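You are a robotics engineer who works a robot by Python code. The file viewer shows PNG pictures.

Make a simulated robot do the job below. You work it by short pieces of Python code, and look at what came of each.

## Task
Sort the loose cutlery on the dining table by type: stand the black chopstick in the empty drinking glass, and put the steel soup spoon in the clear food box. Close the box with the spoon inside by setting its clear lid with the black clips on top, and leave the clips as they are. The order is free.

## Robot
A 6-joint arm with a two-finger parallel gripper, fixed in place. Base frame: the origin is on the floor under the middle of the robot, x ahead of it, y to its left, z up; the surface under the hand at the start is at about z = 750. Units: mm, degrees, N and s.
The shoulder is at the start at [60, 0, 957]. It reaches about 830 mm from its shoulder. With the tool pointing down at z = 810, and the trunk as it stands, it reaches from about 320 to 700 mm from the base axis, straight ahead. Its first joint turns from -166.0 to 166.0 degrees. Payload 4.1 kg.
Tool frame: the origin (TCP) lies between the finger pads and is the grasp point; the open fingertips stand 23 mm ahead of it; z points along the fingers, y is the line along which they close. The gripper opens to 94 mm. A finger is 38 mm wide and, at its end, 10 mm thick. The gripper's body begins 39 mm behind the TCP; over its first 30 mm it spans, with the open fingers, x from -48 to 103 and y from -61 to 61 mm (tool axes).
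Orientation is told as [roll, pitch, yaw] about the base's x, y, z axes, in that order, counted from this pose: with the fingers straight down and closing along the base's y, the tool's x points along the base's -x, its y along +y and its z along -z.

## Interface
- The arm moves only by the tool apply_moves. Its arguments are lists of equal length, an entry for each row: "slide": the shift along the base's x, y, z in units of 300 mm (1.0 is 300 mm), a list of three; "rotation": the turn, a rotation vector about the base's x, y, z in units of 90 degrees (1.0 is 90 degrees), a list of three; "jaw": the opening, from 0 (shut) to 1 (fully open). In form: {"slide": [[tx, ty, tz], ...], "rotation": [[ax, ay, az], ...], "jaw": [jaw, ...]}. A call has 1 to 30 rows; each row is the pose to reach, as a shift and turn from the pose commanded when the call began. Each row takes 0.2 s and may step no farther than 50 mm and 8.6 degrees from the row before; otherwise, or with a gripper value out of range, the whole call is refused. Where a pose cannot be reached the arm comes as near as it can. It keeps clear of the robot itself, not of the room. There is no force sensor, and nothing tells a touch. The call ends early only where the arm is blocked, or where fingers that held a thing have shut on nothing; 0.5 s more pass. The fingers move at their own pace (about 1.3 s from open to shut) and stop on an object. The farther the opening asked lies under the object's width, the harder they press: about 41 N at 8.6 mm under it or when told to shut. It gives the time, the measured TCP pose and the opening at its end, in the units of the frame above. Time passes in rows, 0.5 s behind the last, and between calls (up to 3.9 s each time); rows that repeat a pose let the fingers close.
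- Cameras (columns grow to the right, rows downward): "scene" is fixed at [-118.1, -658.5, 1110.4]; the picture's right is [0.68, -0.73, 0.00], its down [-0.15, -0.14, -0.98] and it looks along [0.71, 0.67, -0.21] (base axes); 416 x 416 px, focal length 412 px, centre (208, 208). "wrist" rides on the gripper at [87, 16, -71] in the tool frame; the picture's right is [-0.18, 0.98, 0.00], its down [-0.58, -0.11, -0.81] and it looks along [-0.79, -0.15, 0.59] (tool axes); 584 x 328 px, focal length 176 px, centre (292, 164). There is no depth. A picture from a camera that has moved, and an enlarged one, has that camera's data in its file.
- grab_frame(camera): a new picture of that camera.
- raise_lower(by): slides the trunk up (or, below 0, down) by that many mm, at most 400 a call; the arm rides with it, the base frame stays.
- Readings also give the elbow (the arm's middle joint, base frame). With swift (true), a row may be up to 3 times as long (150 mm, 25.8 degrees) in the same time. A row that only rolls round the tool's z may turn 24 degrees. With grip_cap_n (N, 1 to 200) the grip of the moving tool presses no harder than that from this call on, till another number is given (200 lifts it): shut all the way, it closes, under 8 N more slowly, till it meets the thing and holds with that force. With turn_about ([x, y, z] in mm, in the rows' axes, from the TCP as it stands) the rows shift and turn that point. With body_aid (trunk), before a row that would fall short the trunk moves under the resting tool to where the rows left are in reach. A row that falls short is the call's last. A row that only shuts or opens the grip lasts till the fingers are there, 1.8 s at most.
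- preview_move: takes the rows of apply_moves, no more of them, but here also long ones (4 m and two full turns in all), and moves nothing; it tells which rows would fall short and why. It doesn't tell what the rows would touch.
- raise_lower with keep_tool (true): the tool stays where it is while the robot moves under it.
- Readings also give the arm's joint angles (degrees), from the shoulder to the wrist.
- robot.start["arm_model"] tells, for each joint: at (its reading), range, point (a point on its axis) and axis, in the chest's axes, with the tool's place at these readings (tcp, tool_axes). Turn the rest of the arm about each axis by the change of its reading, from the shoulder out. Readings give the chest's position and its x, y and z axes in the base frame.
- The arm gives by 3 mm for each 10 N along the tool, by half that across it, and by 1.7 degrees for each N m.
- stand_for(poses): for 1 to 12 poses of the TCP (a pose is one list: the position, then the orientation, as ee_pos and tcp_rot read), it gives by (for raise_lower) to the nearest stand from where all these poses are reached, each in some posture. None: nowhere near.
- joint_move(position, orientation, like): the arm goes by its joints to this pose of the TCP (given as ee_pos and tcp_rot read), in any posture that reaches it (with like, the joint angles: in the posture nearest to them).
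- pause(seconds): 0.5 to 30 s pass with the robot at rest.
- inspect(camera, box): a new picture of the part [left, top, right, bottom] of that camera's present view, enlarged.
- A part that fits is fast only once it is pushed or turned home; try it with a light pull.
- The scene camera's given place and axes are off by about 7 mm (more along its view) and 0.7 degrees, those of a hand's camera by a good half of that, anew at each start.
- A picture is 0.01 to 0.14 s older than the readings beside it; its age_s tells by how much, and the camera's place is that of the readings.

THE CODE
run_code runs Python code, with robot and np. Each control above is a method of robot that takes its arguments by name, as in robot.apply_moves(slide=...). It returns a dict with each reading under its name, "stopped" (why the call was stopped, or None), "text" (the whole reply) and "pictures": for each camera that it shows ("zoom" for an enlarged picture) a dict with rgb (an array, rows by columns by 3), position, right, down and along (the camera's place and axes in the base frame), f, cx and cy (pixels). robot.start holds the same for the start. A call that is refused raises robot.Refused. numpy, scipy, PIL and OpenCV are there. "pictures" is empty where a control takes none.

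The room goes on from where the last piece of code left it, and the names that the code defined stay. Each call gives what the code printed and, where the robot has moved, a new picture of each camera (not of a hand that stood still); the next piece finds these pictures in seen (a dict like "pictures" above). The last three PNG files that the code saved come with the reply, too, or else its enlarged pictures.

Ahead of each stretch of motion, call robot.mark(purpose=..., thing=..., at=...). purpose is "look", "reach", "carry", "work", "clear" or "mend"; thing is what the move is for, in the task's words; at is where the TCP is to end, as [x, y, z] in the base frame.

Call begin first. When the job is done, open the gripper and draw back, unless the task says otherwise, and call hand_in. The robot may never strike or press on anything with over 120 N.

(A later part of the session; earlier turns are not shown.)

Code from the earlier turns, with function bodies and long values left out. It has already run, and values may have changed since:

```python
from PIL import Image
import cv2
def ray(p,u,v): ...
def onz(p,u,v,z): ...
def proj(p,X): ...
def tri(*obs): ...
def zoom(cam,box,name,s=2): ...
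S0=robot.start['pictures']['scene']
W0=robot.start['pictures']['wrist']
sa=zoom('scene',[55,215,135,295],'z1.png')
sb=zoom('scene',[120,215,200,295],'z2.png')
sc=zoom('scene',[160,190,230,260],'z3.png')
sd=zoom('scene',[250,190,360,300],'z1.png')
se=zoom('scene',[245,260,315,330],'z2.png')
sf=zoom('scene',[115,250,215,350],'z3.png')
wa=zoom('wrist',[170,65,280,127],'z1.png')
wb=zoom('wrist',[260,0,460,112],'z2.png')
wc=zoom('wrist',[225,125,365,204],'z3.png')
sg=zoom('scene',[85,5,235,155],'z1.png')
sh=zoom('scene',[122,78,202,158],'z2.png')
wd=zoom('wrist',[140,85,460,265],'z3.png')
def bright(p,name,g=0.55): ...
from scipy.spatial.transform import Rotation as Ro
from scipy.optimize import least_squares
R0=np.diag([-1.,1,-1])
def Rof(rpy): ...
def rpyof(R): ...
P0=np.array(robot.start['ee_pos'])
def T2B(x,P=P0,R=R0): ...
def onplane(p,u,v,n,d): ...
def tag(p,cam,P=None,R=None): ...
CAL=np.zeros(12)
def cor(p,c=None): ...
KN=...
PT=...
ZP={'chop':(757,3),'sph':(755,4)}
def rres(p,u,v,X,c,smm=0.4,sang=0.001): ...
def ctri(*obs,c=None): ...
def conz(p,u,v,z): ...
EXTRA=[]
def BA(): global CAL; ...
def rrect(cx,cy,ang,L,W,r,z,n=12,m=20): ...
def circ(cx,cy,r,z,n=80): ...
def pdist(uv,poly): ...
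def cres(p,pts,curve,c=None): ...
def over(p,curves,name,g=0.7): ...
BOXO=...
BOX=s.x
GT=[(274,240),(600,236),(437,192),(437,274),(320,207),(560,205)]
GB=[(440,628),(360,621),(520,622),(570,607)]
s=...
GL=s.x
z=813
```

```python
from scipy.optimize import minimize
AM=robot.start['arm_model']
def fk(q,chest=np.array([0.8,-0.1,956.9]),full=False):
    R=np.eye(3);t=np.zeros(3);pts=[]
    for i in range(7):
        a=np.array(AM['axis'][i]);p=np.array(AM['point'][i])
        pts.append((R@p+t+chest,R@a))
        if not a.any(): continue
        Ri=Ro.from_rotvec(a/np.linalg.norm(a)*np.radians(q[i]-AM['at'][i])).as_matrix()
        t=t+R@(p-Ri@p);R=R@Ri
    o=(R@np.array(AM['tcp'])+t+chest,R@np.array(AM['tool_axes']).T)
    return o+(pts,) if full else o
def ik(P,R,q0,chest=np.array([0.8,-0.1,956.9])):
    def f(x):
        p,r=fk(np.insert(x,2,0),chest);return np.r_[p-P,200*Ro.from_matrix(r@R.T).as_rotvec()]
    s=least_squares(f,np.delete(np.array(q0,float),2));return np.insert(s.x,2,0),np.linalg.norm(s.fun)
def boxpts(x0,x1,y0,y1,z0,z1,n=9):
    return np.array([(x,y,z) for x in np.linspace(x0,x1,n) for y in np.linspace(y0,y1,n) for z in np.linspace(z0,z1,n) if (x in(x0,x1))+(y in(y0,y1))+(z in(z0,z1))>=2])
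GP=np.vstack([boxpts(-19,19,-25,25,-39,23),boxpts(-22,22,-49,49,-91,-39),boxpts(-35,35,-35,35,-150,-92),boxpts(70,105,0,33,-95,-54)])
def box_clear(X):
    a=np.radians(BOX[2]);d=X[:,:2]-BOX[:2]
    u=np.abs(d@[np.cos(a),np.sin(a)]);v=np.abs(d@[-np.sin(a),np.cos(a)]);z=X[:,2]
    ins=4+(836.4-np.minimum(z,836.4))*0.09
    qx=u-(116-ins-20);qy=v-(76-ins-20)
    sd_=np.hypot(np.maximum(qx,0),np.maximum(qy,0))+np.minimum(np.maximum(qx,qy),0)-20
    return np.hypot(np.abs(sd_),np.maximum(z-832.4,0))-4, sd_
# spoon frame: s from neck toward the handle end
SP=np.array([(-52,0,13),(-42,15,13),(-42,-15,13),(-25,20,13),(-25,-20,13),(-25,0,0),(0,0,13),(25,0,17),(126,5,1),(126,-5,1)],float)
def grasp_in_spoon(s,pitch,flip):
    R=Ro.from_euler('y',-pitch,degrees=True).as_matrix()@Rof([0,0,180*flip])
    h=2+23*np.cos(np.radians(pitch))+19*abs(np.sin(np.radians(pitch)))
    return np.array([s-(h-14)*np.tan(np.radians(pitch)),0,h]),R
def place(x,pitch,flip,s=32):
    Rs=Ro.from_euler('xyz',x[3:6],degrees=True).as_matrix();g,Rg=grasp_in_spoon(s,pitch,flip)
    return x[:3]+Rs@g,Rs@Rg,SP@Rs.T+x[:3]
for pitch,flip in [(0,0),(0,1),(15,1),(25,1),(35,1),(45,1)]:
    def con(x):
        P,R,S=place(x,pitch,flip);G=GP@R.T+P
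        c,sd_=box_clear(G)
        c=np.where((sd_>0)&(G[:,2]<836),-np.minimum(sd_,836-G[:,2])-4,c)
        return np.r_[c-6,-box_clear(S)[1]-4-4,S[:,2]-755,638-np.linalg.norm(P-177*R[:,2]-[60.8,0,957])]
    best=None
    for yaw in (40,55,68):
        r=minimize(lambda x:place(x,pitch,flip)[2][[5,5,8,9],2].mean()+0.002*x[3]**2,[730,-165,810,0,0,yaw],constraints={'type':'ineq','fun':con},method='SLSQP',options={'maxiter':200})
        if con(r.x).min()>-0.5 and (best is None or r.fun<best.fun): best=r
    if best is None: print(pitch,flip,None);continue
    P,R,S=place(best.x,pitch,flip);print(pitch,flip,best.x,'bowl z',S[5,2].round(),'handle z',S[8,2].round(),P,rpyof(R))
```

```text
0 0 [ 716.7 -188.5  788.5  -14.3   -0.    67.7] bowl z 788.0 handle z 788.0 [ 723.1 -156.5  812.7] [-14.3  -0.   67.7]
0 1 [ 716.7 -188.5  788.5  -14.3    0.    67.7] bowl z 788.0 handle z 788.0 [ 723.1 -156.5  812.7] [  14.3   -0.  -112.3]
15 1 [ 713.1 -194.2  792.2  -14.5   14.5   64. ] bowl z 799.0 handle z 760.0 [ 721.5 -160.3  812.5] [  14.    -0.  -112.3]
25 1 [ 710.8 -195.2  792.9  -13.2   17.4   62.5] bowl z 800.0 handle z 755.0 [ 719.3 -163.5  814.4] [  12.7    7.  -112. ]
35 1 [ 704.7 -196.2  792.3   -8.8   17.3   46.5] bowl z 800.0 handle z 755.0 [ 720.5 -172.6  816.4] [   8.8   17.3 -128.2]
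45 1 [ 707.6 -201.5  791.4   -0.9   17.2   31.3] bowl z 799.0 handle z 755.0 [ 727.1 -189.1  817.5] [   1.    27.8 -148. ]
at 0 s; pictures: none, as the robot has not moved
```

```python
for s_,pitch,flip,yaws in [(32,0,0,(55,)),(60,0,0,(55,68)),(60,-15,0,(55,68)),(32,-15,0,(55,68)),(32,-25,0,(55,68)),(45,-25,0,(55,68)),(60,-25,0,(55,68)),(60,-20,0,(235,248)),(45,-25,0,(235,248)),(80,-20,0,(235,248))]:
    def con(x):
        P,R,S=place(x,pitch,flip,s_);G=GP@R.T+P
        c,sd_=box_clear(G)
        c=np.where((sd_>0)&(G[:,2]<836),-np.minimum(sd_,836-G[:,2])-4,c)
        return np.r_[c-5,-box_clear(S)[1]-4-4,S[:,2]-755,645-np.linalg.norm(P-177*R[:,2]-[60.8,0,957])]
    best=None
    for yaw in yaws:
        r=minimize(lambda x:place(x,pitch,flip,s_)[2][[5,5,5,5,8,9],2].mean()+0.002*x[3]**2,[730,-165,810,0,0,yaw],constraints={'type':'ineq','fun':con},method='SLSQP',options={'maxiter':200})
        if con(r.x).min()>-0.5 and (best is None or r.fun<best.fun): best=r
    if best is None: print(s_,pitch,flip,None);continue
    P,R,S=place(best.x,pitch,flip,s_);print(s_,pitch,flip,best.x,'bowl z',S[5,2].round(),'handle z',S[8,2].round(),P,rpyof(R))
print(robot.stand_for(poses=[[723,-156,812,-14,0,68]])['text'])
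print(robot.stand_for(poses=[[735,-156,805,-14,0,68]])['text'])
print(robot.stand_for(poses=[[745,-156,805,-14,0,68]])['text'])
```

```text
32 0 0 [ 714.3 -187.2  784.8  -11.4   -0.    67.7] bowl z 785.0 handle z 785.0 [ 721.8 -155.7  809.4] [-11.4  -0.   67.7]
60 0 0 [ 709.8 -182.9  777.2  -10.4  -11.7   59.3] bowl z 772.0 handle z 803.0 [ 733.4 -134.4  813.4] [-10.4 -11.7  59.3]
60 -15 0 [ 781.1 -209.3  759.9  -30.7  -11.2   79. ] bowl z 755.0 handle z 783.0 [ 777.6 -149.6  796.9] [-30.    1.8  71.4]
32 -15 0 [ 718.  -184.5  772.6  -11.8  -14.7   70.8] bowl z 766.0 handle z 805.0 [ 721.5 -156.4  809.3] [-11.4  -0.   67.7]
32 -25 0 [ 719.3 -184.4  765.3  -12.3  -24.4   72.8] bowl z 755.0 handle z 817.0 [ 720.1 -159.7  809.2] [-11.2   0.1  67.7]
45 -25 0 [ 733.6 -192.4  764.1  -13.7  -21.3   88. ] bowl z 755.0 handle z 810.0 [ 727.6 -153.8  811.3] [-12.8   3.   82.2]
60 -25 0 [ 744.5 -198.8  762.9  -14.   -18.4   94.2] bowl z 755.0 handle z 803.0 [ 733.1 -144.6  812.8] [-13.3   5.9  88.3]
60 -20 0 [ 742.1 -124.9  762.2   10.3  -16.7  244.9] bowl z 755.0 handle z 800.0 [ 714.1 -172.1  809.5] [   9.9    3.  -111.6]
45 -25 0 [ 741.2 -128.2  763.6   10.9  -20.2  244. ] bowl z 755.0 handle z 809.0 [ 718.8 -160.8  810.3] [  10.2    4.4 -111.4]
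80 -20 0 [ 742.4 -122.3  760.9    9.   -13.6  245.4] bowl z 755.0 handle z 792.0 [ 706.3 -189.8  810.1] [   8.8    6.1 -111.5]
by: None
by: None
by: None
at 0 s; pictures: scene, wrist
```

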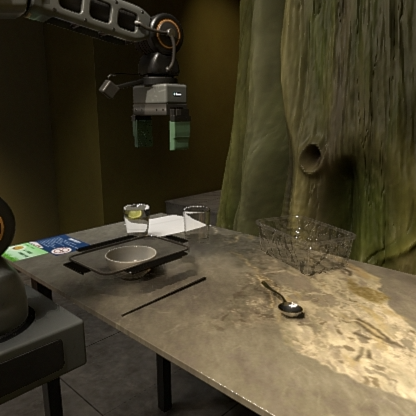

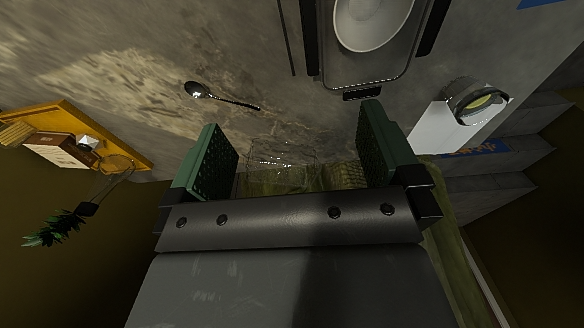

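```python
CUR=[P0.copy(),R0.copy(),1.0]
def rows_of(poses):
    P,R,_=CUR
    return dict(slide=[((p-P)/300).tolist() for p,r,j in poses],rotation=[(Ro.from_matrix(r@R.T).as_rotvec(degrees=True)/90).tolist() for p,r,j in poses],jaw=[float(j) for p,r,j in poses])
for P,rpy in [([723,-156,812],[-14,0,68]),([733,-156,812],[-14,0,68]),([740,-156,812],[-22,0,68]),([760,-156,805],[-30,0,68])]:
    P=np.array(P,float);R=Rof(rpy)
    print(np.linalg.norm(P-177*R[:,2]-[60.8,0,957]),ik(P,R,AM['at']))
    print(robot.preview_move(**rows_of([(np.array([640,-150,920.]),R,1),(P,R,1)]))['text'])
    print(robot.stand_for(poses=[list(P)+rpy])['text'])
```

```text
638.5979130990496 (array([ 12.7,  68.4,   0. ,  36.9,  -2.6,  60.9, -79.7]), np.float64(4.584289817302099e-13))
every row is in reach
by: None
648.3496364667777 (array([ 12.5,  73.9,   0. ,  26.5,  -2.5,  65.8, -79.7]), np.float64(1.251984869753933e-13))
every row is in reach
by: None
631.7831791594722 (array([ 12. ,  66.4,   0. ,  42.1,  -4.9,  49.9, -77.5]), np.float64(2.0532808258130648e-13))
every row is in reach
by: None
629.2536193529193 (array([ 11.2,  67.1,   0. ,  43.8,  -8.4,  39.8, -74.2]), np.float64(8.175887825870399e-13))
every row is in reach
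by: None
at 0 s; pictures: scene, wrist
```

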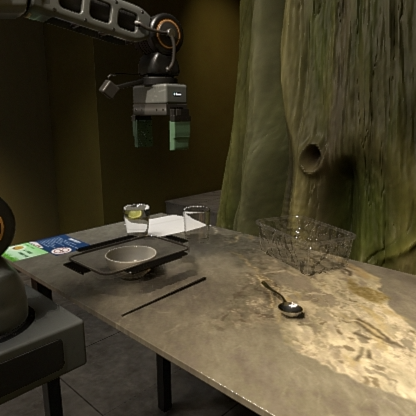

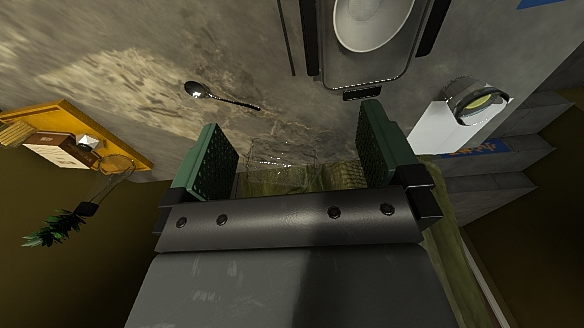

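```python
from scipy.spatial.transform import Slerp
from scipy.ndimage import gaussian_filter1d
def plan(wps,v=42,w=7.5,sm=0.06,nmin=3):
    W=[tuple(CUR)]+[(np.array(p,float),r,j) for p,r,j in wps]
    seg=[max(np.linalg.norm(b[0]-a[0])/v,np.degrees(Ro.from_matrix(b[1]@a[1].T).magnitude())/w,1e-3) for a,b in zip(W,W[1:])]
    T=np.r_[0,np.cumsum(seg)];N=600;t=np.linspace(0,T[-1],N)
    Q=Slerp(T,Ro.from_matrix([x[1] for x in W]))(t).as_quat()
    for i in range(1,N):
        if Q[i]@Q[i-1]<0: Q[i]*=-1
    D=np.c_[np.stack([np.interp(t,T,[x[0][k] for x in W]) for k in range(3)],1),Q,np.interp(t,T,[x[2] for x in W])]
    if sm>0:
        E=np.vstack([2*D[0]-D[:0:-1],D,2*D[-1]-D[-2::-1]]);D=gaussian_filter1d(E,sm*N,axis=0)[N-1:2*N-1]
    n=max(nmin,int(np.ceil(T[-1]+2)));ra=min(2,n/2)
    sp=np.minimum(1,np.minimum((np.arange(n)+.5)/ra,(n-np.arange(n)-.5)/ra));u=np.cumsum(sp)/sp.sum()
    out=[]
    for x in u:
        d=np.array([np.interp(x*(N-1),np.arange(N),D[:,k]) for k in range(8)])
        out.append((d[:3],Ro.from_quat(d[3:7]).as_matrix(),float(np.clip(d[7],0,1))))
    out[-1]=W[-1]
    return out
LAST=robot.start
def run(poses,**kw):
    global LAST
    for i in range(0,len(poses),30):
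        ch=poses[i:i+30];r=robot.apply_moves(**rows_of(ch),**kw);LAST=r
        if r['stopped']:
            CUR[:]=[np.array(r['ee_pos']),Rof(r['tcp_rot']),ch[-1][2]];print('STOPPED',r['text']);return r
        CUR[:]=[ch[-1][0].copy(),ch[-1][1].copy(),ch[-1][2]]
    print(r['time_s'],r['ee_pos'],r['tcp_rot'],'open',r['opening'],'q',r['joint angles'],'chest',r['chest position'],'| cmd',CUR[0],rpyof(CUR[1]))
    return r
def Z(cam,box,name,g=0.7,s=2):
    p=zoom(cam,box,name,s);tag(p,cam,np.array(LAST['ee_pos']),Rof(LAST['tcp_rot']));bright(p,name,g);return p
def checkq(poses,every=1):
    q=LAST['joint angles']
    for i,(p,r,j) in enumerate(poses):
        q,e=ik(p,r,q,np.array(LAST['chest position']))
        if i%every==0 or i==len(poses)-1: print(i,p,rpyof(r),round(j,2),q,round(e,1))
spn=ctri(*PT['spn'])[0];sph=ctri(*PT['sph'])[0]
sdir=sph-spn;sdir[2]=0;sdir/=np.linalg.norm(sdir);syaw=np.degrees(np.arctan2(sdir[1],sdir[0]))
Rsp=Ro.from_euler('z',syaw,degrees=True).as_matrix()
g,Rg=grasp_in_spoon(55,-15,0);Pg=np.r_[spn[:2],750]+Rsp@g;Rg=Rsp@Rg
print(syaw,Pg,rpyof(Rg))
Ppre=Pg-65*Rg[:,2]
ps=plan([(Pg-130*Rg[:,2],Rg,0.4),(Ppre,Rg,0.4)])
print(robot.preview_move(**rows_of(ps))['text'])
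robot.mark(purpose='reach',thing='steel soup spoon',at=Pg.tolist())
run(ps)
w1=Z('wrist',[0,0,584,328],'z1.png');s1=Z('scene',[235,210,335,310],'z2.png')
```

```text
54.94573186367363 [ 534.6 -222.7  779.1] [-0.  15.  54.9]
every row is in reach
2.9 [545.4, -209.3, 842.4] [-0.1, 14.7, 54.6] open 37.9 q [18.6, 42.0, 0.0, 80.6, -15.9, 62.6, -65.2] chest [0.8, -0.1, 956.9] | cmd [ 544.2 -209.   841.9] [-0.  15.  54.9]
at 3 s; pictures: scene, wrist, z1.png, z2.png
```

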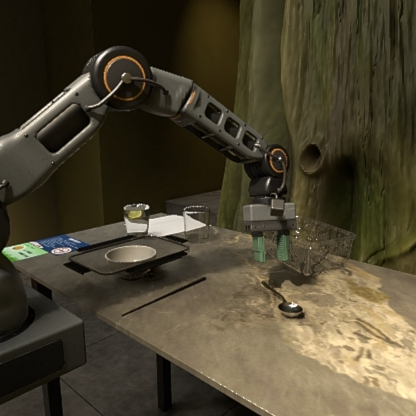

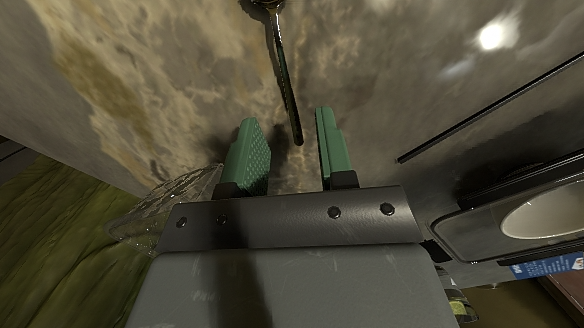

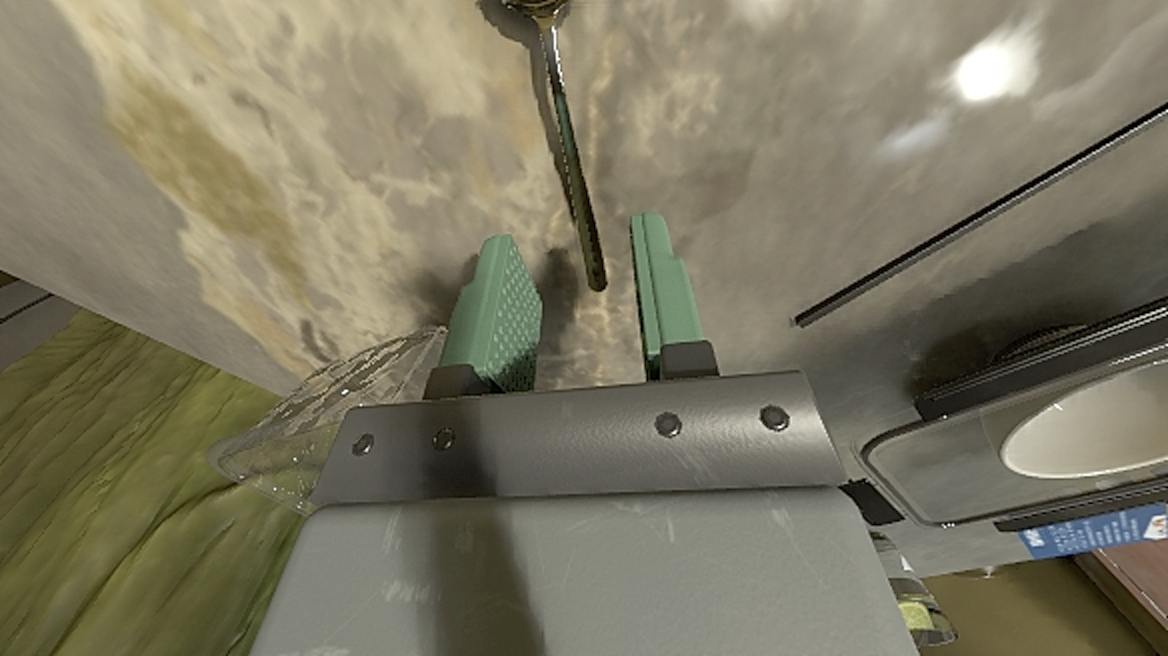

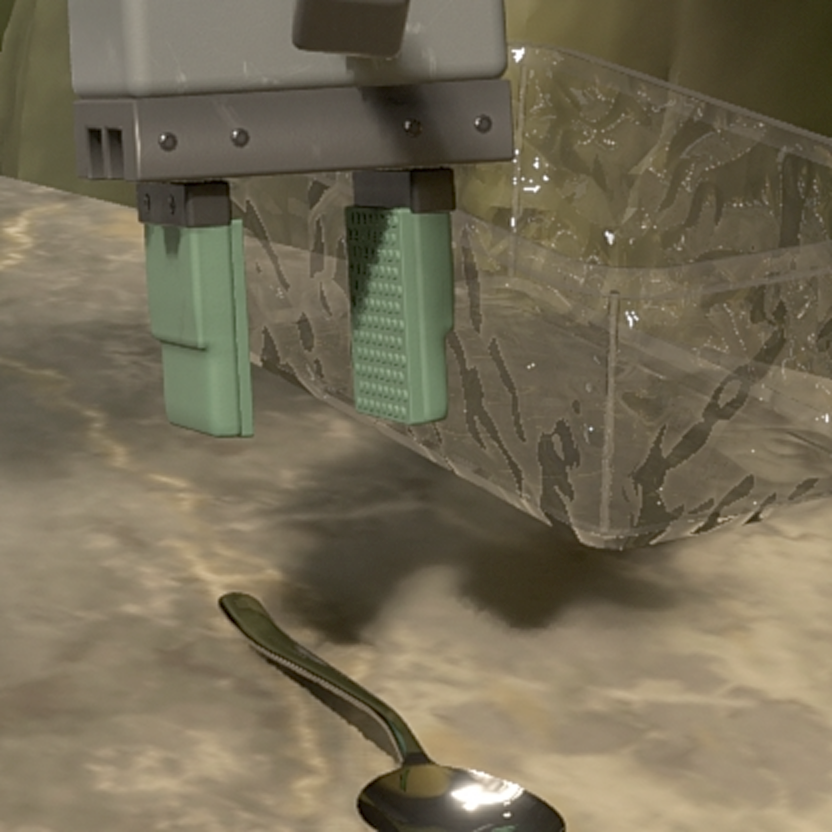

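```python
P1=np.array(LAST['ee_pos']);R1=Rof(LAST['tcp_rot'])
p,r=fk(LAST['joint angles']);print('fk',p,rpyof(r),'cam in tool',R1.T@(w1['position']-P1),R0.T@(W0['position']-P0))
w1a=Z('wrist',[384,140,584,290],'z1.png');w1b=Z('wrist',[90,150,240,265],'z2.png');w1c=Z('wrist',[230,0,350,160],'z3.png')
for x,u in [((19,19,23),(254,436)),((19,-19,23),(409,423)),((-19,-19,23),(356,413))]:
    print(proj(cor(s1),T2B(x,P1,R1)),u)
for k,u in zip(['b1','b2','b3','b4'],[(168,141),(239,137),(413,127),(483,124)]):
    xt=R0.T@(ctri(*PT[k])[0]-P0);print(xt,proj(cor(s1),T2B(xt,P1,R1)),u)
for k in ['sph','spn','chop','cR','cL','cF1']:
    print(k,proj(cor(w1),ctri(*PT[k])[0]),proj(cor(w1a),ctri(*PT[k])[0]))
def ortho(p,x0,x1,y0,y1,z,res=0.5,c=None):
    X,Y=np.meshgrid(np.arange(x0,x1,res),np.arange(y1,y0,-res));uv=proj(cor(p,c),np.stack([X,Y,np.full_like(X,z)],-1)).astype(np.float32)-0.5
    return cv2.remap(p['rgb'],uv[...,0],uv[...,1],cv2.INTER_LINEAR)
def hp(im):
    g=np.log(cv2.cvtColor(im,cv2.COLOR_RGB2GRAY).astype(np.float32)+10);return cv2.GaussianBlur(g,(0,0),2)-cv2.GaussianBlur(g,(0,0),12)
def match(pa,pb,x,y,h=18,z=750,m=8):
    A=hp(ortho(pa,x-h-m,x+h+m,y-h-m,y+h+m,z))[2*m:-2*m,2*m:-2*m];B=hp(ortho(pb,x-h-m,x+h+m,y-h-m,y+h+m,z))
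    C=cv2.matchTemplate(B,A,cv2.TM_CCOEFF_NORMED);i,j=np.unravel_index(C.argmax(),C.shape)
    return np.array([(j-2*m)*.5,-(i-2*m)*.5]),float(C.max())
for x,y in [(480,-225),(500,-195),(470,-250),(560,-270),(545,-290),(590,-290)]:
    print((x,y),match(w1,wa,x,y),match(w1,se,x,y))
```

```text
fk [ 545.9 -208.8  842.5] [-0.1 14.7 54.6] cam in tool [ 87.5  16.8 -71.7] [ 86.9  16.5 -72. ]
[270.5 441. ] (254, 436)
[422.5 429.1] (409, 423)
[365. 416.] (356, 413)
[ 26.3  38.3 -47.6] [184.  146.4] (168, 141)
[ 26.3  21.  -47.4] [254.9 142.9] (239, 137)
[ 26.2 -21.4 -47.2] [425.2 133.8] (413, 127)
[ 26.3 -38.8 -47.1] [494.6 130.2] (483, 124)
sph [604.8 293. ] [-63.5  28.4]
spn [553.4  18.9] [-175.8 -570.8]
chop [806.  327.9] [376.4 104.8]
cR [927.8 424.6] [642.6 316.2]
cL [1002.5  528.2] [805.9 542.5]
cF1 [876.6 485. ] [530.7 448.1]
(480, -225) (array([-0.5,  1. ]), 0.43284866213798523) (array([0.5, 4.5]), 0.14096114039421082)
(500, -195) (array([-0.5,  1. ]), 0.9840905666351318) (array([-0.5,  5. ]), 0.20662422478199005)
(470, -250) (array([-8. , -2.5]), 0.1433168649673462) (array([ 1.5, -8. ]), 0.18791352212429047)
(560, -270) (array([0. , 0.5]), 0.9805389046669006) (array([0.5, 3.5]), 0.76761794090271)
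(545, -290) (array([1.5, 0.5]), 0.23151735961437225) (array([ 8., -2.]), 0.2587914764881134)
(590, -290) (array([-1. ,  1.5]), 0.40947532653808594) (array([0., 5.]), 0.16544592380523682)
at 3 s; pictures: z1.png, z2.png, z3.png
```

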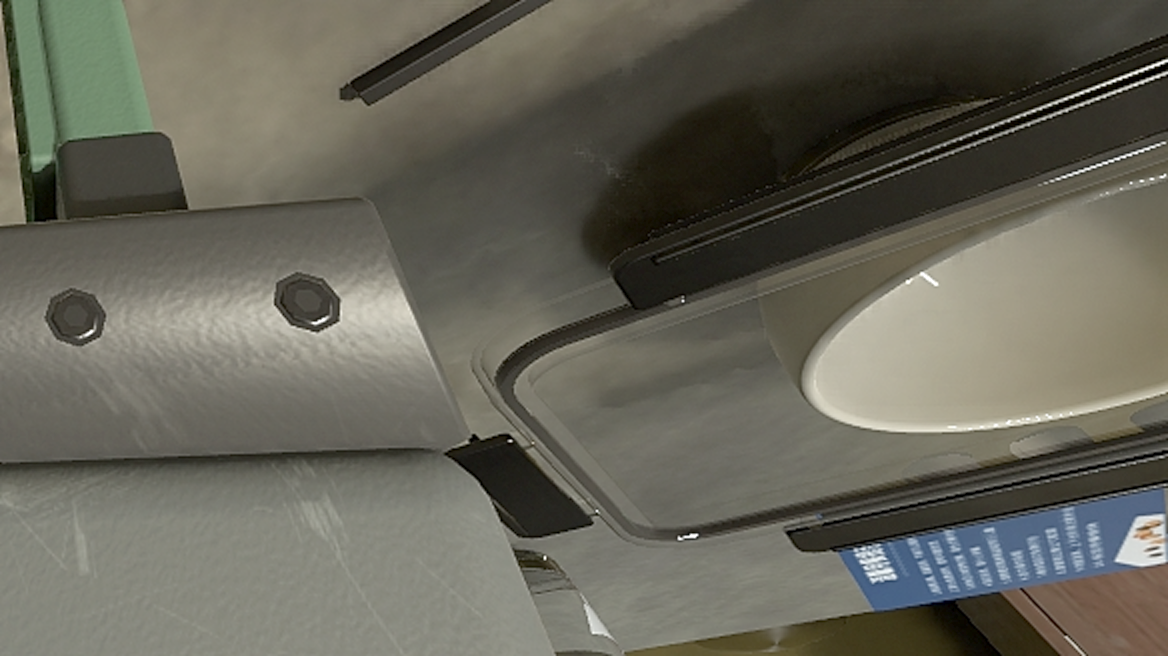

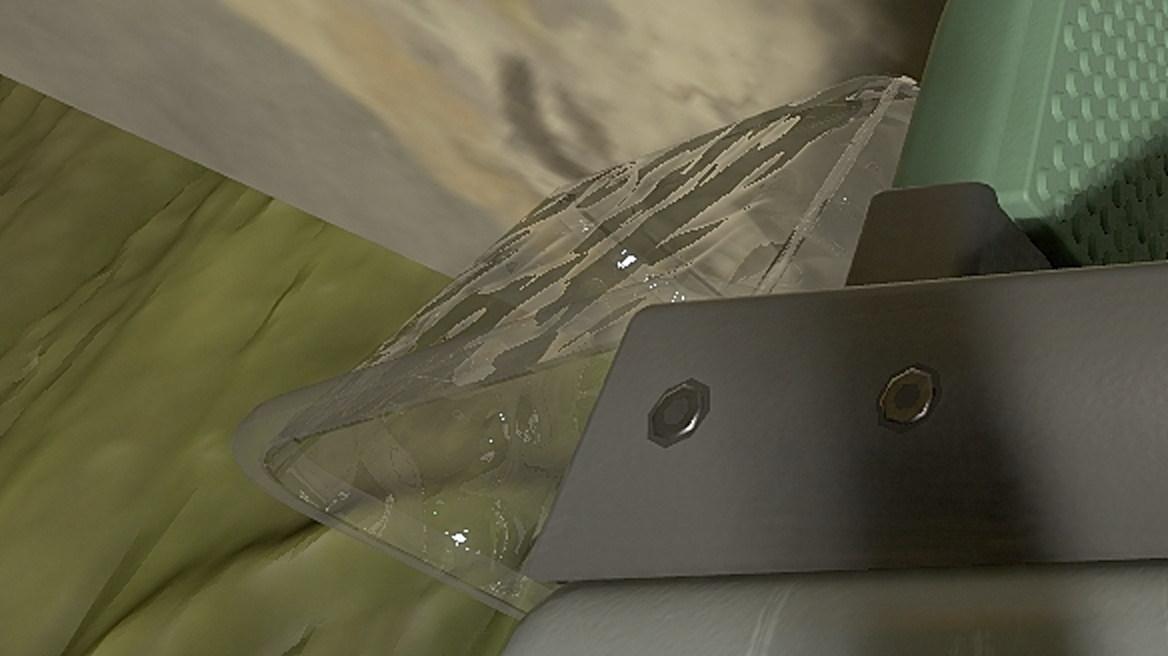

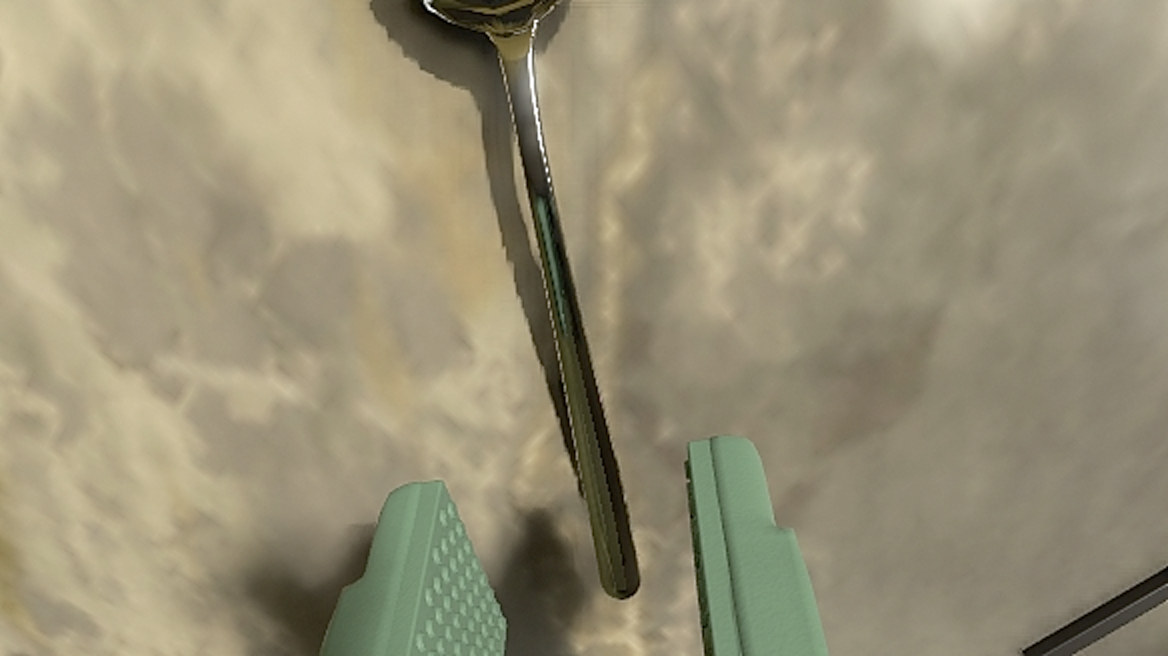

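```python
VIEWS={0:(P0,R0),1:(P1,R1)}
for p in (W0,wa,wb,wc,wd,sh,sg): p['v']=0
for p in (w1,w1a,w1b,w1c,s1): p['v']=1
def cor(p,c=None):
    c=CAL if c is None else c
    q=dict(p)
    if p['cam']=='scene':
        dR=Ro.from_rotvec(np.radians(c[3:6])).as_matrix();pos=p['position']+c[:3]
    else:
        dR=Ro.from_rotvec(p['R']@np.radians(c[9:12])).as_matrix();pos=p['position']+p['R']@c[6:9]
        i=13+6*p['v']
        if len(c)>i:
            E=Ro.from_rotvec(np.radians(c[i+3:i+6])).as_matrix();dR=E@dR;pos=p['P']+c[i:i+3]+E@(pos-p['P'])
    q['position']=pos
    for k in('right','down','along'): q[k]=dR@p[k]
    return q
def vpose(v,c=None):
    c=CAL if c is None else c
    P,R=VIEWS[v];i=13+6*v
    if len(c)<=i: return P,R
    return P+c[i:i+3],Ro.from_rotvec(np.radians(c[i+3:i+6])).as_matrix()@R
def Z(cam,box,name,g=0.7,s=2):
    P=np.array(LAST['ee_pos']);R=Rof(LAST['tcp_rot']);v=max(VIEWS)
    if not np.allclose(VIEWS[v][0],P): v+=1;VIEWS[v]=(P,R)
    p=zoom(cam,box,name,s);tag(p,cam,P,R);p['v']=v;bright(p,name,g);return p
KN=[(sh,501,750,(19,-47,23)),(sh,166,723,(19,47,23)),(sh,320,712,(-19,47,23)),
    (wd,279,139,(19,-47,23)),(wd,362,261,(-19,-47,23)),(wd,808,58,(19,47,23)),(wd,786,205,(-19,47,23)),
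    (s1,254,436,(19,19,23)),(s1,409,423,(19,-19,23)),(s1,356,413,(-19,-19,23)),(w1c,443,480,(19,-19,23)),(w1c,689,441,(19,19,23))]
TP={k:PT.pop(k)+[(s1,*u)] for k,u in zip(['b1','b2','b3','b4'],[(168,141),(239,137),(413,127),(483,124)])}
PT['sph'].append((w1c,622,598));PT['chop'].append((w1a,363,100));PT['cR'].append((w1a,638,310));PT['cL'].append((w1a,786,533))
PT['cF1'].append((w1a,510,436));PT['cF2'].append((w1a,593,523));PT['spn'].append((w1c,513,38))
ZP={};TB=[]
for pa,pb,x,y in [(w1,wa,500,-195),(w1,wa,560,-270),(w1,se,560,-270)]+[(w1,pb,x,y) for pb in (wd,) for x,y in [(600,-330),(660,-330),(540,-130),(620,-280)]]:
    d,sc_=match(pa,pb,x,y);print(x,y,d,sc_)
    if sc_>0.75: TB.append([(pa,*proj(cor(pa),[x,y,750])),(pb,*proj(cor(pb),[x+d[0],y+d[1],750]))])
def BA(show=True):
    global CAL
    if len(CAL)==12: CAL=np.r_[CAL,0]
    CAL=np.r_[CAL,np.zeros(13+6*len(VIEWS)-len(CAL))]
    def f(c):
        C={}
        def cr(p,u,v):
            if id(p) not in C: C[id(p)]=cor(p,c)
            return ray(C[id(p)],u,v)
        def rr(o,d,X,smm=0.3):
            w=X-o;L=w@d;return (w-L*d)/np.hypot(smm,0.0007*L)
        def tr(rs):
            Ms=[np.eye(3)-np.outer(d,d) for o,d in rs];return np.linalg.solve(sum(Ms),sum(M@o for M,(o,d) in zip(Ms,rs)))
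        VP={v:vpose(v,c) for v in VIEWS}
        r=[c[:3]/7,c[3:6]/0.6,c[6:9]/3.,c[9:12]/0.35,[c[12]/3],(c[13:].reshape(-1,6)/[.5,.5,.5,.1,.1,.1]).ravel()]
        for p,u,v,x in KN: r.append(rr(*cr(p,u,v),T2B(x,*VP[p['v']]),0.7))
        for obs in TP.values():
            rs=[]
            for p,u,v in obs:
                o,d=cr(p,u,v);P,R=VP[p['v']];rs.append((R.T@(o-P),R.T@d))
            X=tr(rs);r+=[rr(o,d,X) for o,d in rs]
        for obs in PT.values():
            rs=[cr(*o) for o in obs];X=tr(rs);r+=[rr(o,d,X,0.6) for o,d in rs]
        for obs in TB:
            rs=[cr(*o) for o in obs];X=tr(rs);X[2]=750+c[12];r+=[rr(o,d,X,0.4) for o,d in rs]
        for e in EXTRA: r.append(e(c))
        return np.concatenate(r)
    s=least_squares(f,CAL,loss='soft_l1',max_nfev=25);CAL=s.x
    print('cal',np.round(CAL,2).tolist(),'cost',s.cost)
    if show:
        for k,obs in PT.items():
            X,e=ctri(*obs);print(k,X,np.round(e,1))
BA()
spn=ctri(*PT['spn'])[0];sph=ctri(*PT['sph'])[0]
sdir=sph-spn;sdir[2]=0;sdir/=np.linalg.norm(sdir);syaw=np.degrees(np.arctan2(sdir[1],sdir[0]));sn=np.cross([0,0,1],sdir)
for uv in [(225,275),(270,315),(320,350),(370,380),(425,415),(452,450),(478,495)]:
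    X=onplane(cor(se),*uv,sn,sn@spn);print(round((X-spn)@sdir,1),X)
for uv,z in [((545,200),768),((572,330),762),((603,490),754)]:
    X=conz(w1c,*uv,z);print('lat',(X-spn)@sdir,(X-spn)@sn)
```

```text
500 -195 [-0.5  1. ] 0.9840905666351318
560 -270 [0.  0.5] 0.9805389046669006
560 -270 [0.5 3.5] 0.76761794090271
600 -330 [-1.  1.] 0.21252499520778656
660 -330 [1.5 1. ] 0.1800605058670044
540 -130 [-2.5 -4.5] 0.22635628283023834
620 -280 [0.  0.5] 0.9883060455322266
cal [-6.4, -3.87, -0.69, -0.44, 0.6, 0.11, 1.12, 1.08, 1.12, -0.08, -0.09, -0.06, -0.31, 0.26, -0.15, -0.07, 0.02, -0.02, 0.02, -0.22, 0.16, 0.08, -0.03, -0.02, -0.01] cost 14.316654698368108
chop [501.2 -66.3 755.8] [0.2 0.2 0.1]
sph [ 575.8 -169.6  751.6] [0.3 0.6 0.6]
spn [ 502.2 -273.6  763.4] [0.5 0.6 0.2]
cR [480.7 -15.5 810. ] [1.6 1.  0.9]
cL [480.8 153.6 809.6] [0.3 0.2 0.2]
cF1 [524.4  31.6 809.6] [0.7 0.2 0.6]
cF2 [525.  106.3 810. ] [0.2 0.1 0.1]
120.5 [ 571.8 -175.3  751. ]
96.3 [ 557.8 -195.   753.5]
71.0 [ 543.2 -215.7  757.7]
47.2 [ 529.5 -235.1  762.6]
22.5 [ 515.2 -255.2  767.4]
10.7 [ 508.4 -264.9  766.6]
-0.7 [ 501.8 -274.2  764.1]
lat 24.127745842754702 0.7172992679152077
lat 49.356768456047305 0.5719846195469954
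lat 91.49699675448433 -0.010084411059776385
at 3 s; pictures: none, as the robot has not moved
```

```python
Rg=Rof([0,15,syaw]);Pg=spn+50*sdir;Pg[2]=778.6
robot.mark(purpose='reach',thing='steel soup spoon',at=Pg.tolist())
ps=plan([(Pg,Rg,0.3)],v=25)+[(Pg,Rg,0.0)]
run(ps,grip_cap_n=30)
w2=Z('wrist',[180,0,420,200],'z1.png');s2=Z('scene',[240,255,315,330],'z2.png')
```

```text
5.8 [532.3, -231.9, 777.1] [0.2, 14.9, 54.8] open 0.3 q [21.3, 47.8, 0.0, 82.6, -17.9, 54.7, -65.1] chest [0.8, -0.1, 956.9] | cmd [ 531.1 -232.8  778.6] [ 0.  15.  54.7]
at 6 s; pictures: scene, wrist, z1.png, z2.png
```

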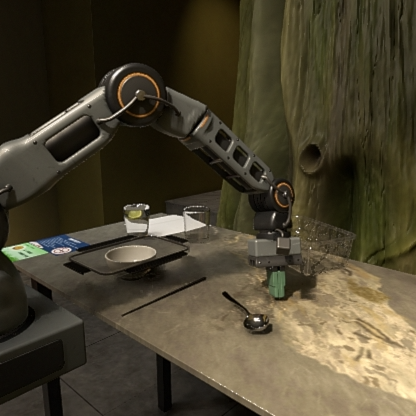

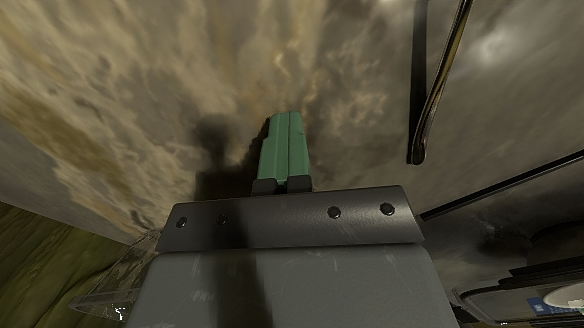

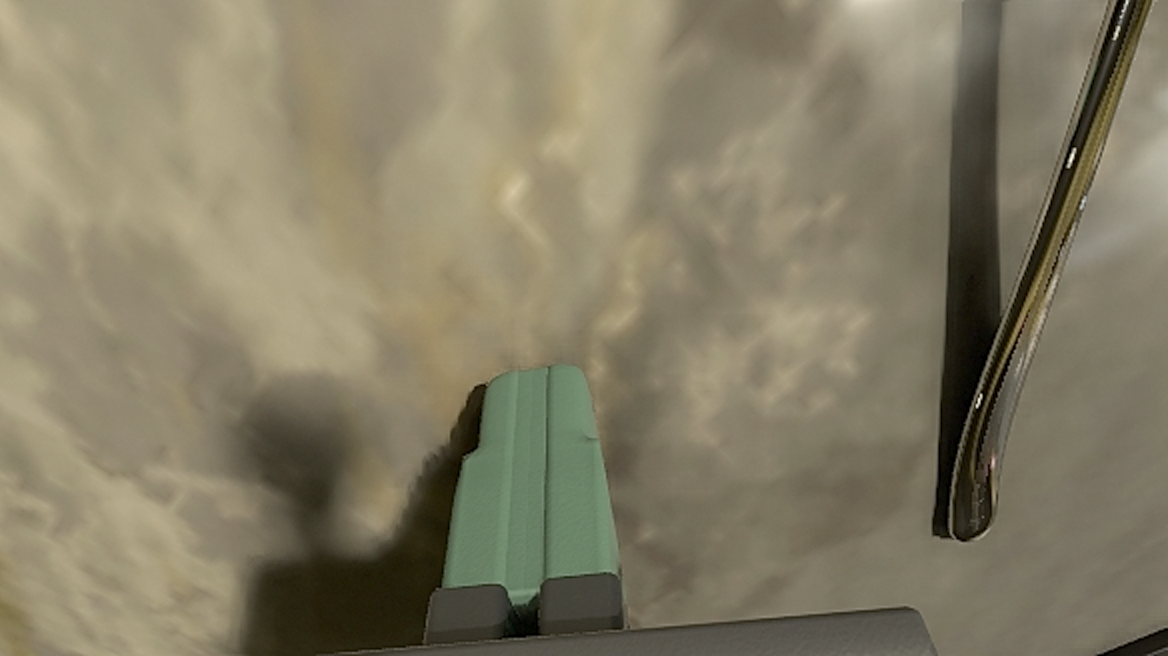

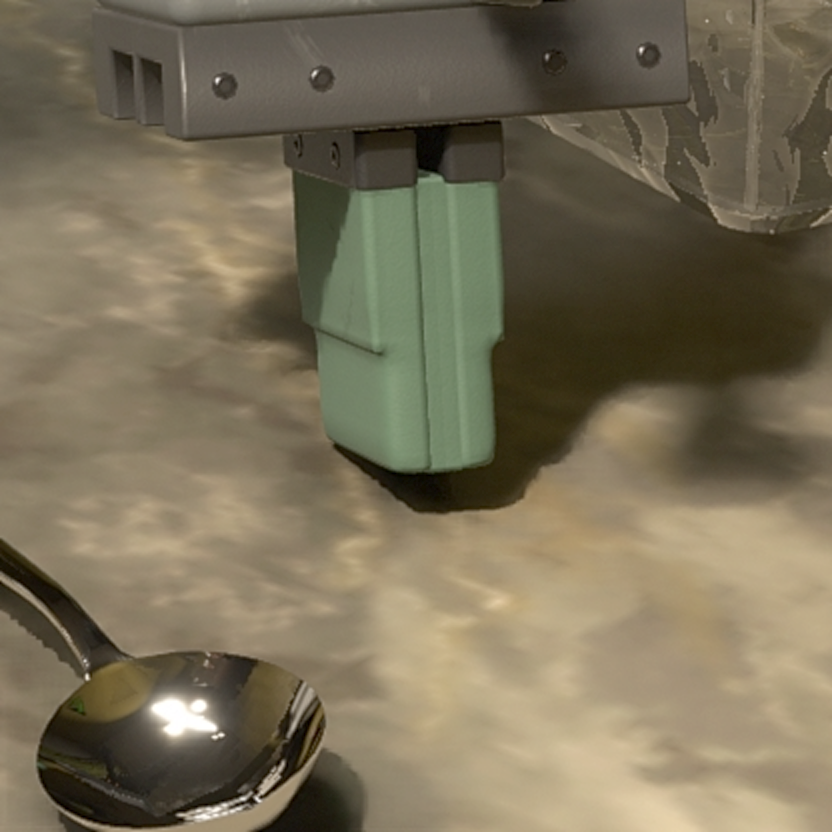

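```python
w2a=Z('wrist',[290,0,584,200],'z1.png');s2a=Z('scene',[210,275,280,345],'z2.png');s2b=Z('scene',[255,275,300,320],'z3.png',g=0.5)
print(LAST['text'])
```

```text
time_s: 5.8
ee_pos: [532.3, -231.9, 777.1]
tcp_rot: [0.2, 14.9, 54.8]
opening: 0.3
joint angles: [21.3, 47.8, 0.0, 82.6, -17.9, 54.7, -65.1]
elbow: [298.8, -92.0, 1138.8]
joints allow a turn about the tool's z of: [230.0, -100.0]
trunk travel left (down, up): [-387.0, 203.0]
chest position: [0.8, -0.1, 956.9]
chest axes: [[1.0, 0.0, -0.0001], [0.0, 1.0, 0.0], [0.0001, 0.0, 1.0]]
at 6 s; pictures: z1.png, z2.png, z3.png
```

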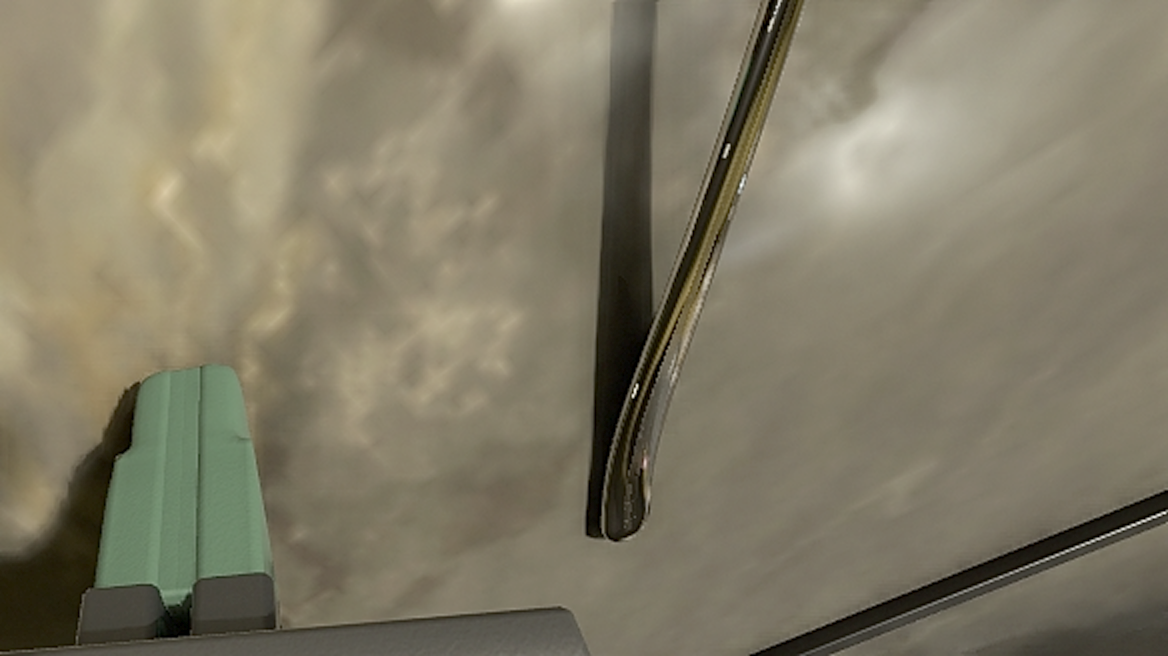

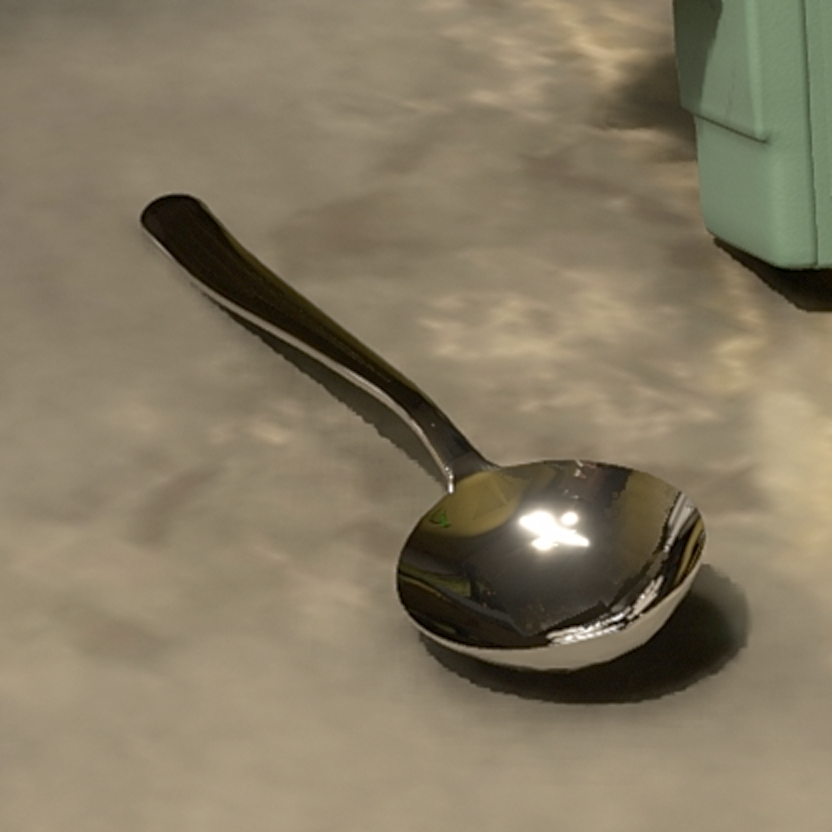

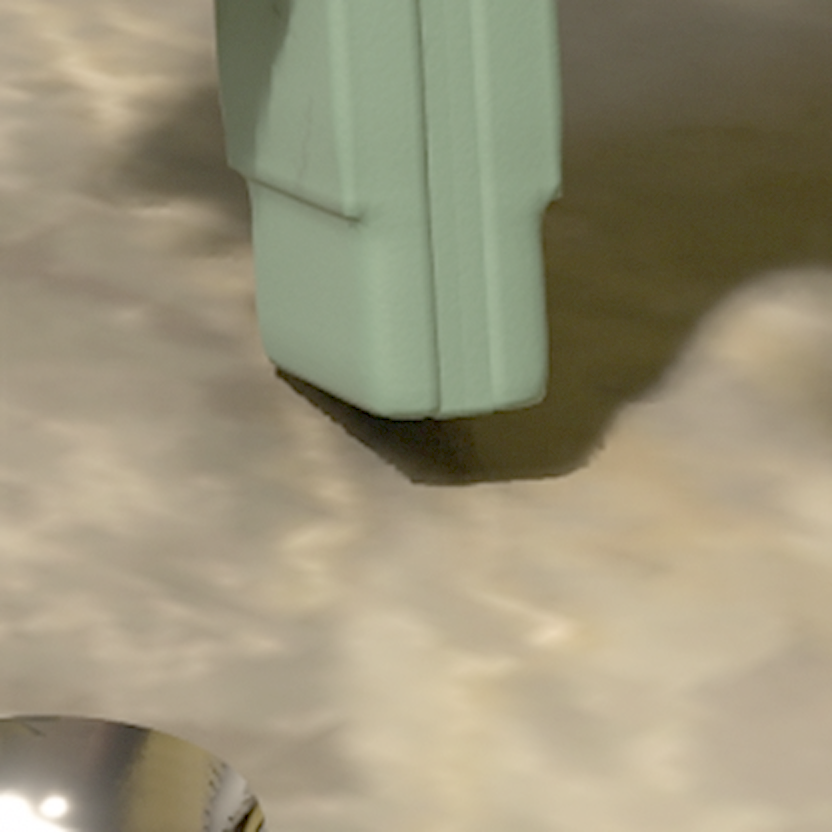

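```python
h2,e=ctri((s2a,165,198),(w2a,620,540));n2=conz(s2a,472,473,763.4);print(h2,e,conz(w2a,620,540,752),n2,np.linalg.norm((h2-n2)[:2]),np.linalg.norm((sph-spn)[:2]))
print(conz(w2a,780,0,763),conz(w2a,712,220,758))
sdir=h2-n2;sdir[2]=0;sdir/=np.linalg.norm(sdir);syaw=np.degrees(np.arctan2(sdir[1],sdir[0]));print(syaw)
Rg=Rof([0,4,syaw]);Pg=h2-(127.4-47)*sdir;Pg[2]=776.5
robot.mark(purpose='mend',thing='steel soup spoon',at=Pg.tolist())
ps=plan([(CUR[0]+[0,0,45],CUR[1],0.15),(Pg+[0,0,48],Rg,0.3),(Pg+[0,0,35],Rg,0.3)],v=35)
run(ps)
w3=Z('wrist',[200,0,380,180],'z1.png');s3=Z('scene',[205,255,290,340],'z2.png')
```

```text
[ 474.  -144.6  753.8] [0.03544035324817757, 0.0354403532482035] [ 473.9 -142.4  752. ] [ 415.1 -256.5  763.4] 126.39643744552136 127.41354713382408
[ 423.2 -232.3  763. ] [ 436.1 -207.7  758. ]
62.25448766246677
7.8 [436.7, -214.3, 810.6] [0.2, 4.1, 62.0] open 28.6 q [28.0, 28.7, 0.0, 109.4, -6.1, 42.2, -85.4] chest [0.8, -0.1, 956.9] | cmd [ 436.5 -215.8  811.5] [ 0.   4.  62.3]
at 8 s; pictures: scene, wrist, z1.png, z2.png
```

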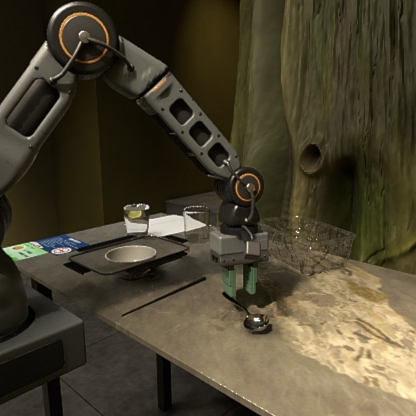

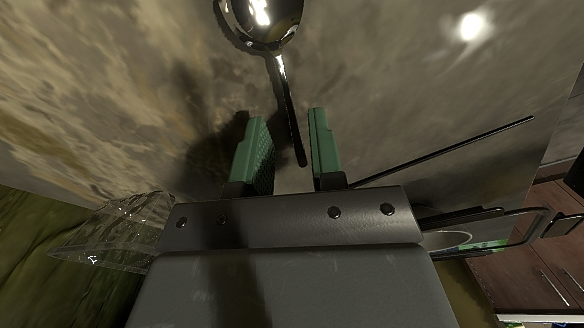

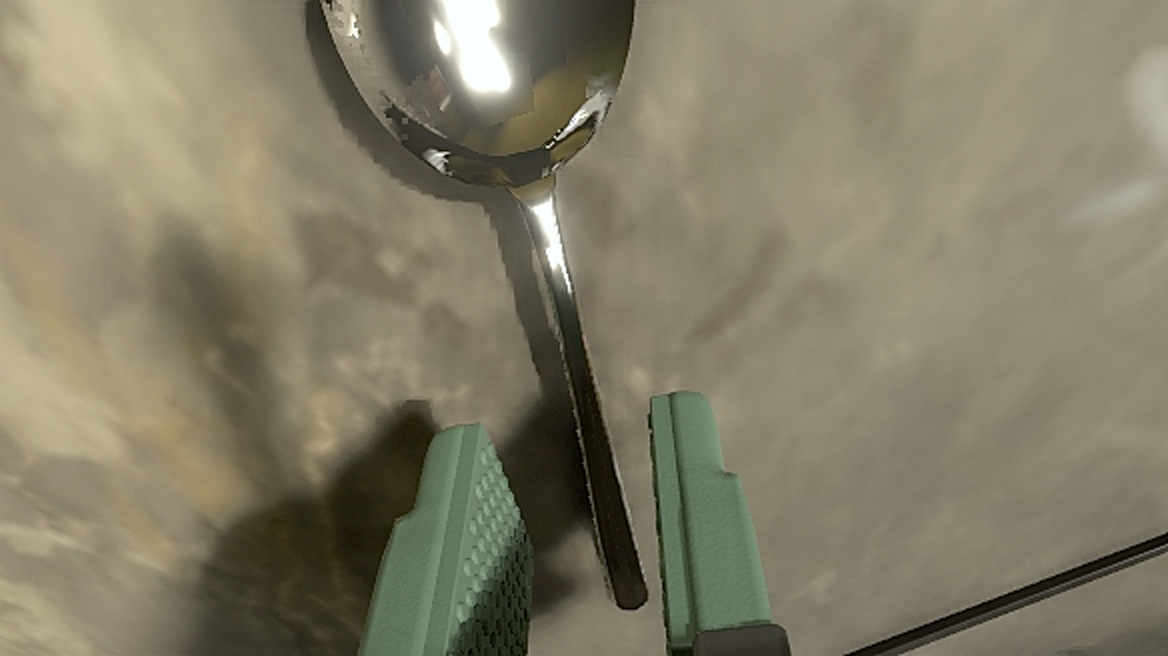

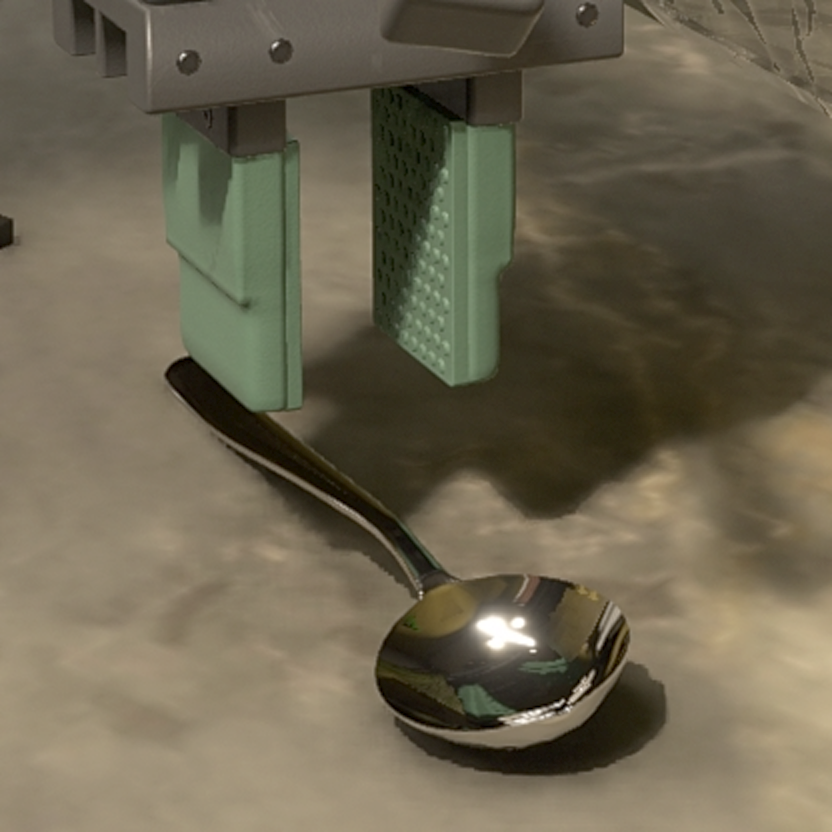

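```python
h3,e=ctri((s2a,165,198),(w2a,620,540),(w3,632,608));print(h3,e)
n3,e=ctri((s2a,472,473),(w3,534,186));print(n3,e)
sdir=h3-n3;sdir[2]=0;sdir/=np.linalg.norm(sdir);syaw=np.degrees(np.arctan2(sdir[1],sdir[0]));sn=np.cross([0,0,1],sdir);print(syaw)
for a,b,z in [((550,300),(574,300),767),((570,400),(599,400),763),((580,450),(613,450),760),((589,500),(625,500),757)]:
    A=conz(w3,*a,z);B=conz(w3,*b,z);X=(A+B)/2;print('s',(X-n3)@sdir,'lat',(X-n3)@sn,'w',abs((A-B)@sn))
w3a=Z('wrist',[404,180,584,282],'z1.png',g=0.5);w3b=Z('wrist',[35,180,205,285],'z2.png');w3c=Z('wrist',[340,95,550,200],'z3.png')
```

```text
[ 473.8 -144.7  753.7] [0.22290707566642828, 0.2905661978247758, 0.48938870889549474]
[ 414. -257.  764.] [0.2685553539939581, 0.26855535399398434]
61.95771619212336
s 18.37201037874878 lat 1.16476748689647 w 4.407743030607044
s 42.36960550652673 lat 0.7646367398949458 w 6.244985340057169
s 58.11663252819676 lat 0.6267538943559212 w 7.803861186649704
s 76.6611326791249 lat 0.1529180729930797 w 9.392985333674151
at 8 s; pictures: z1.png, z2.png, z3.png
```

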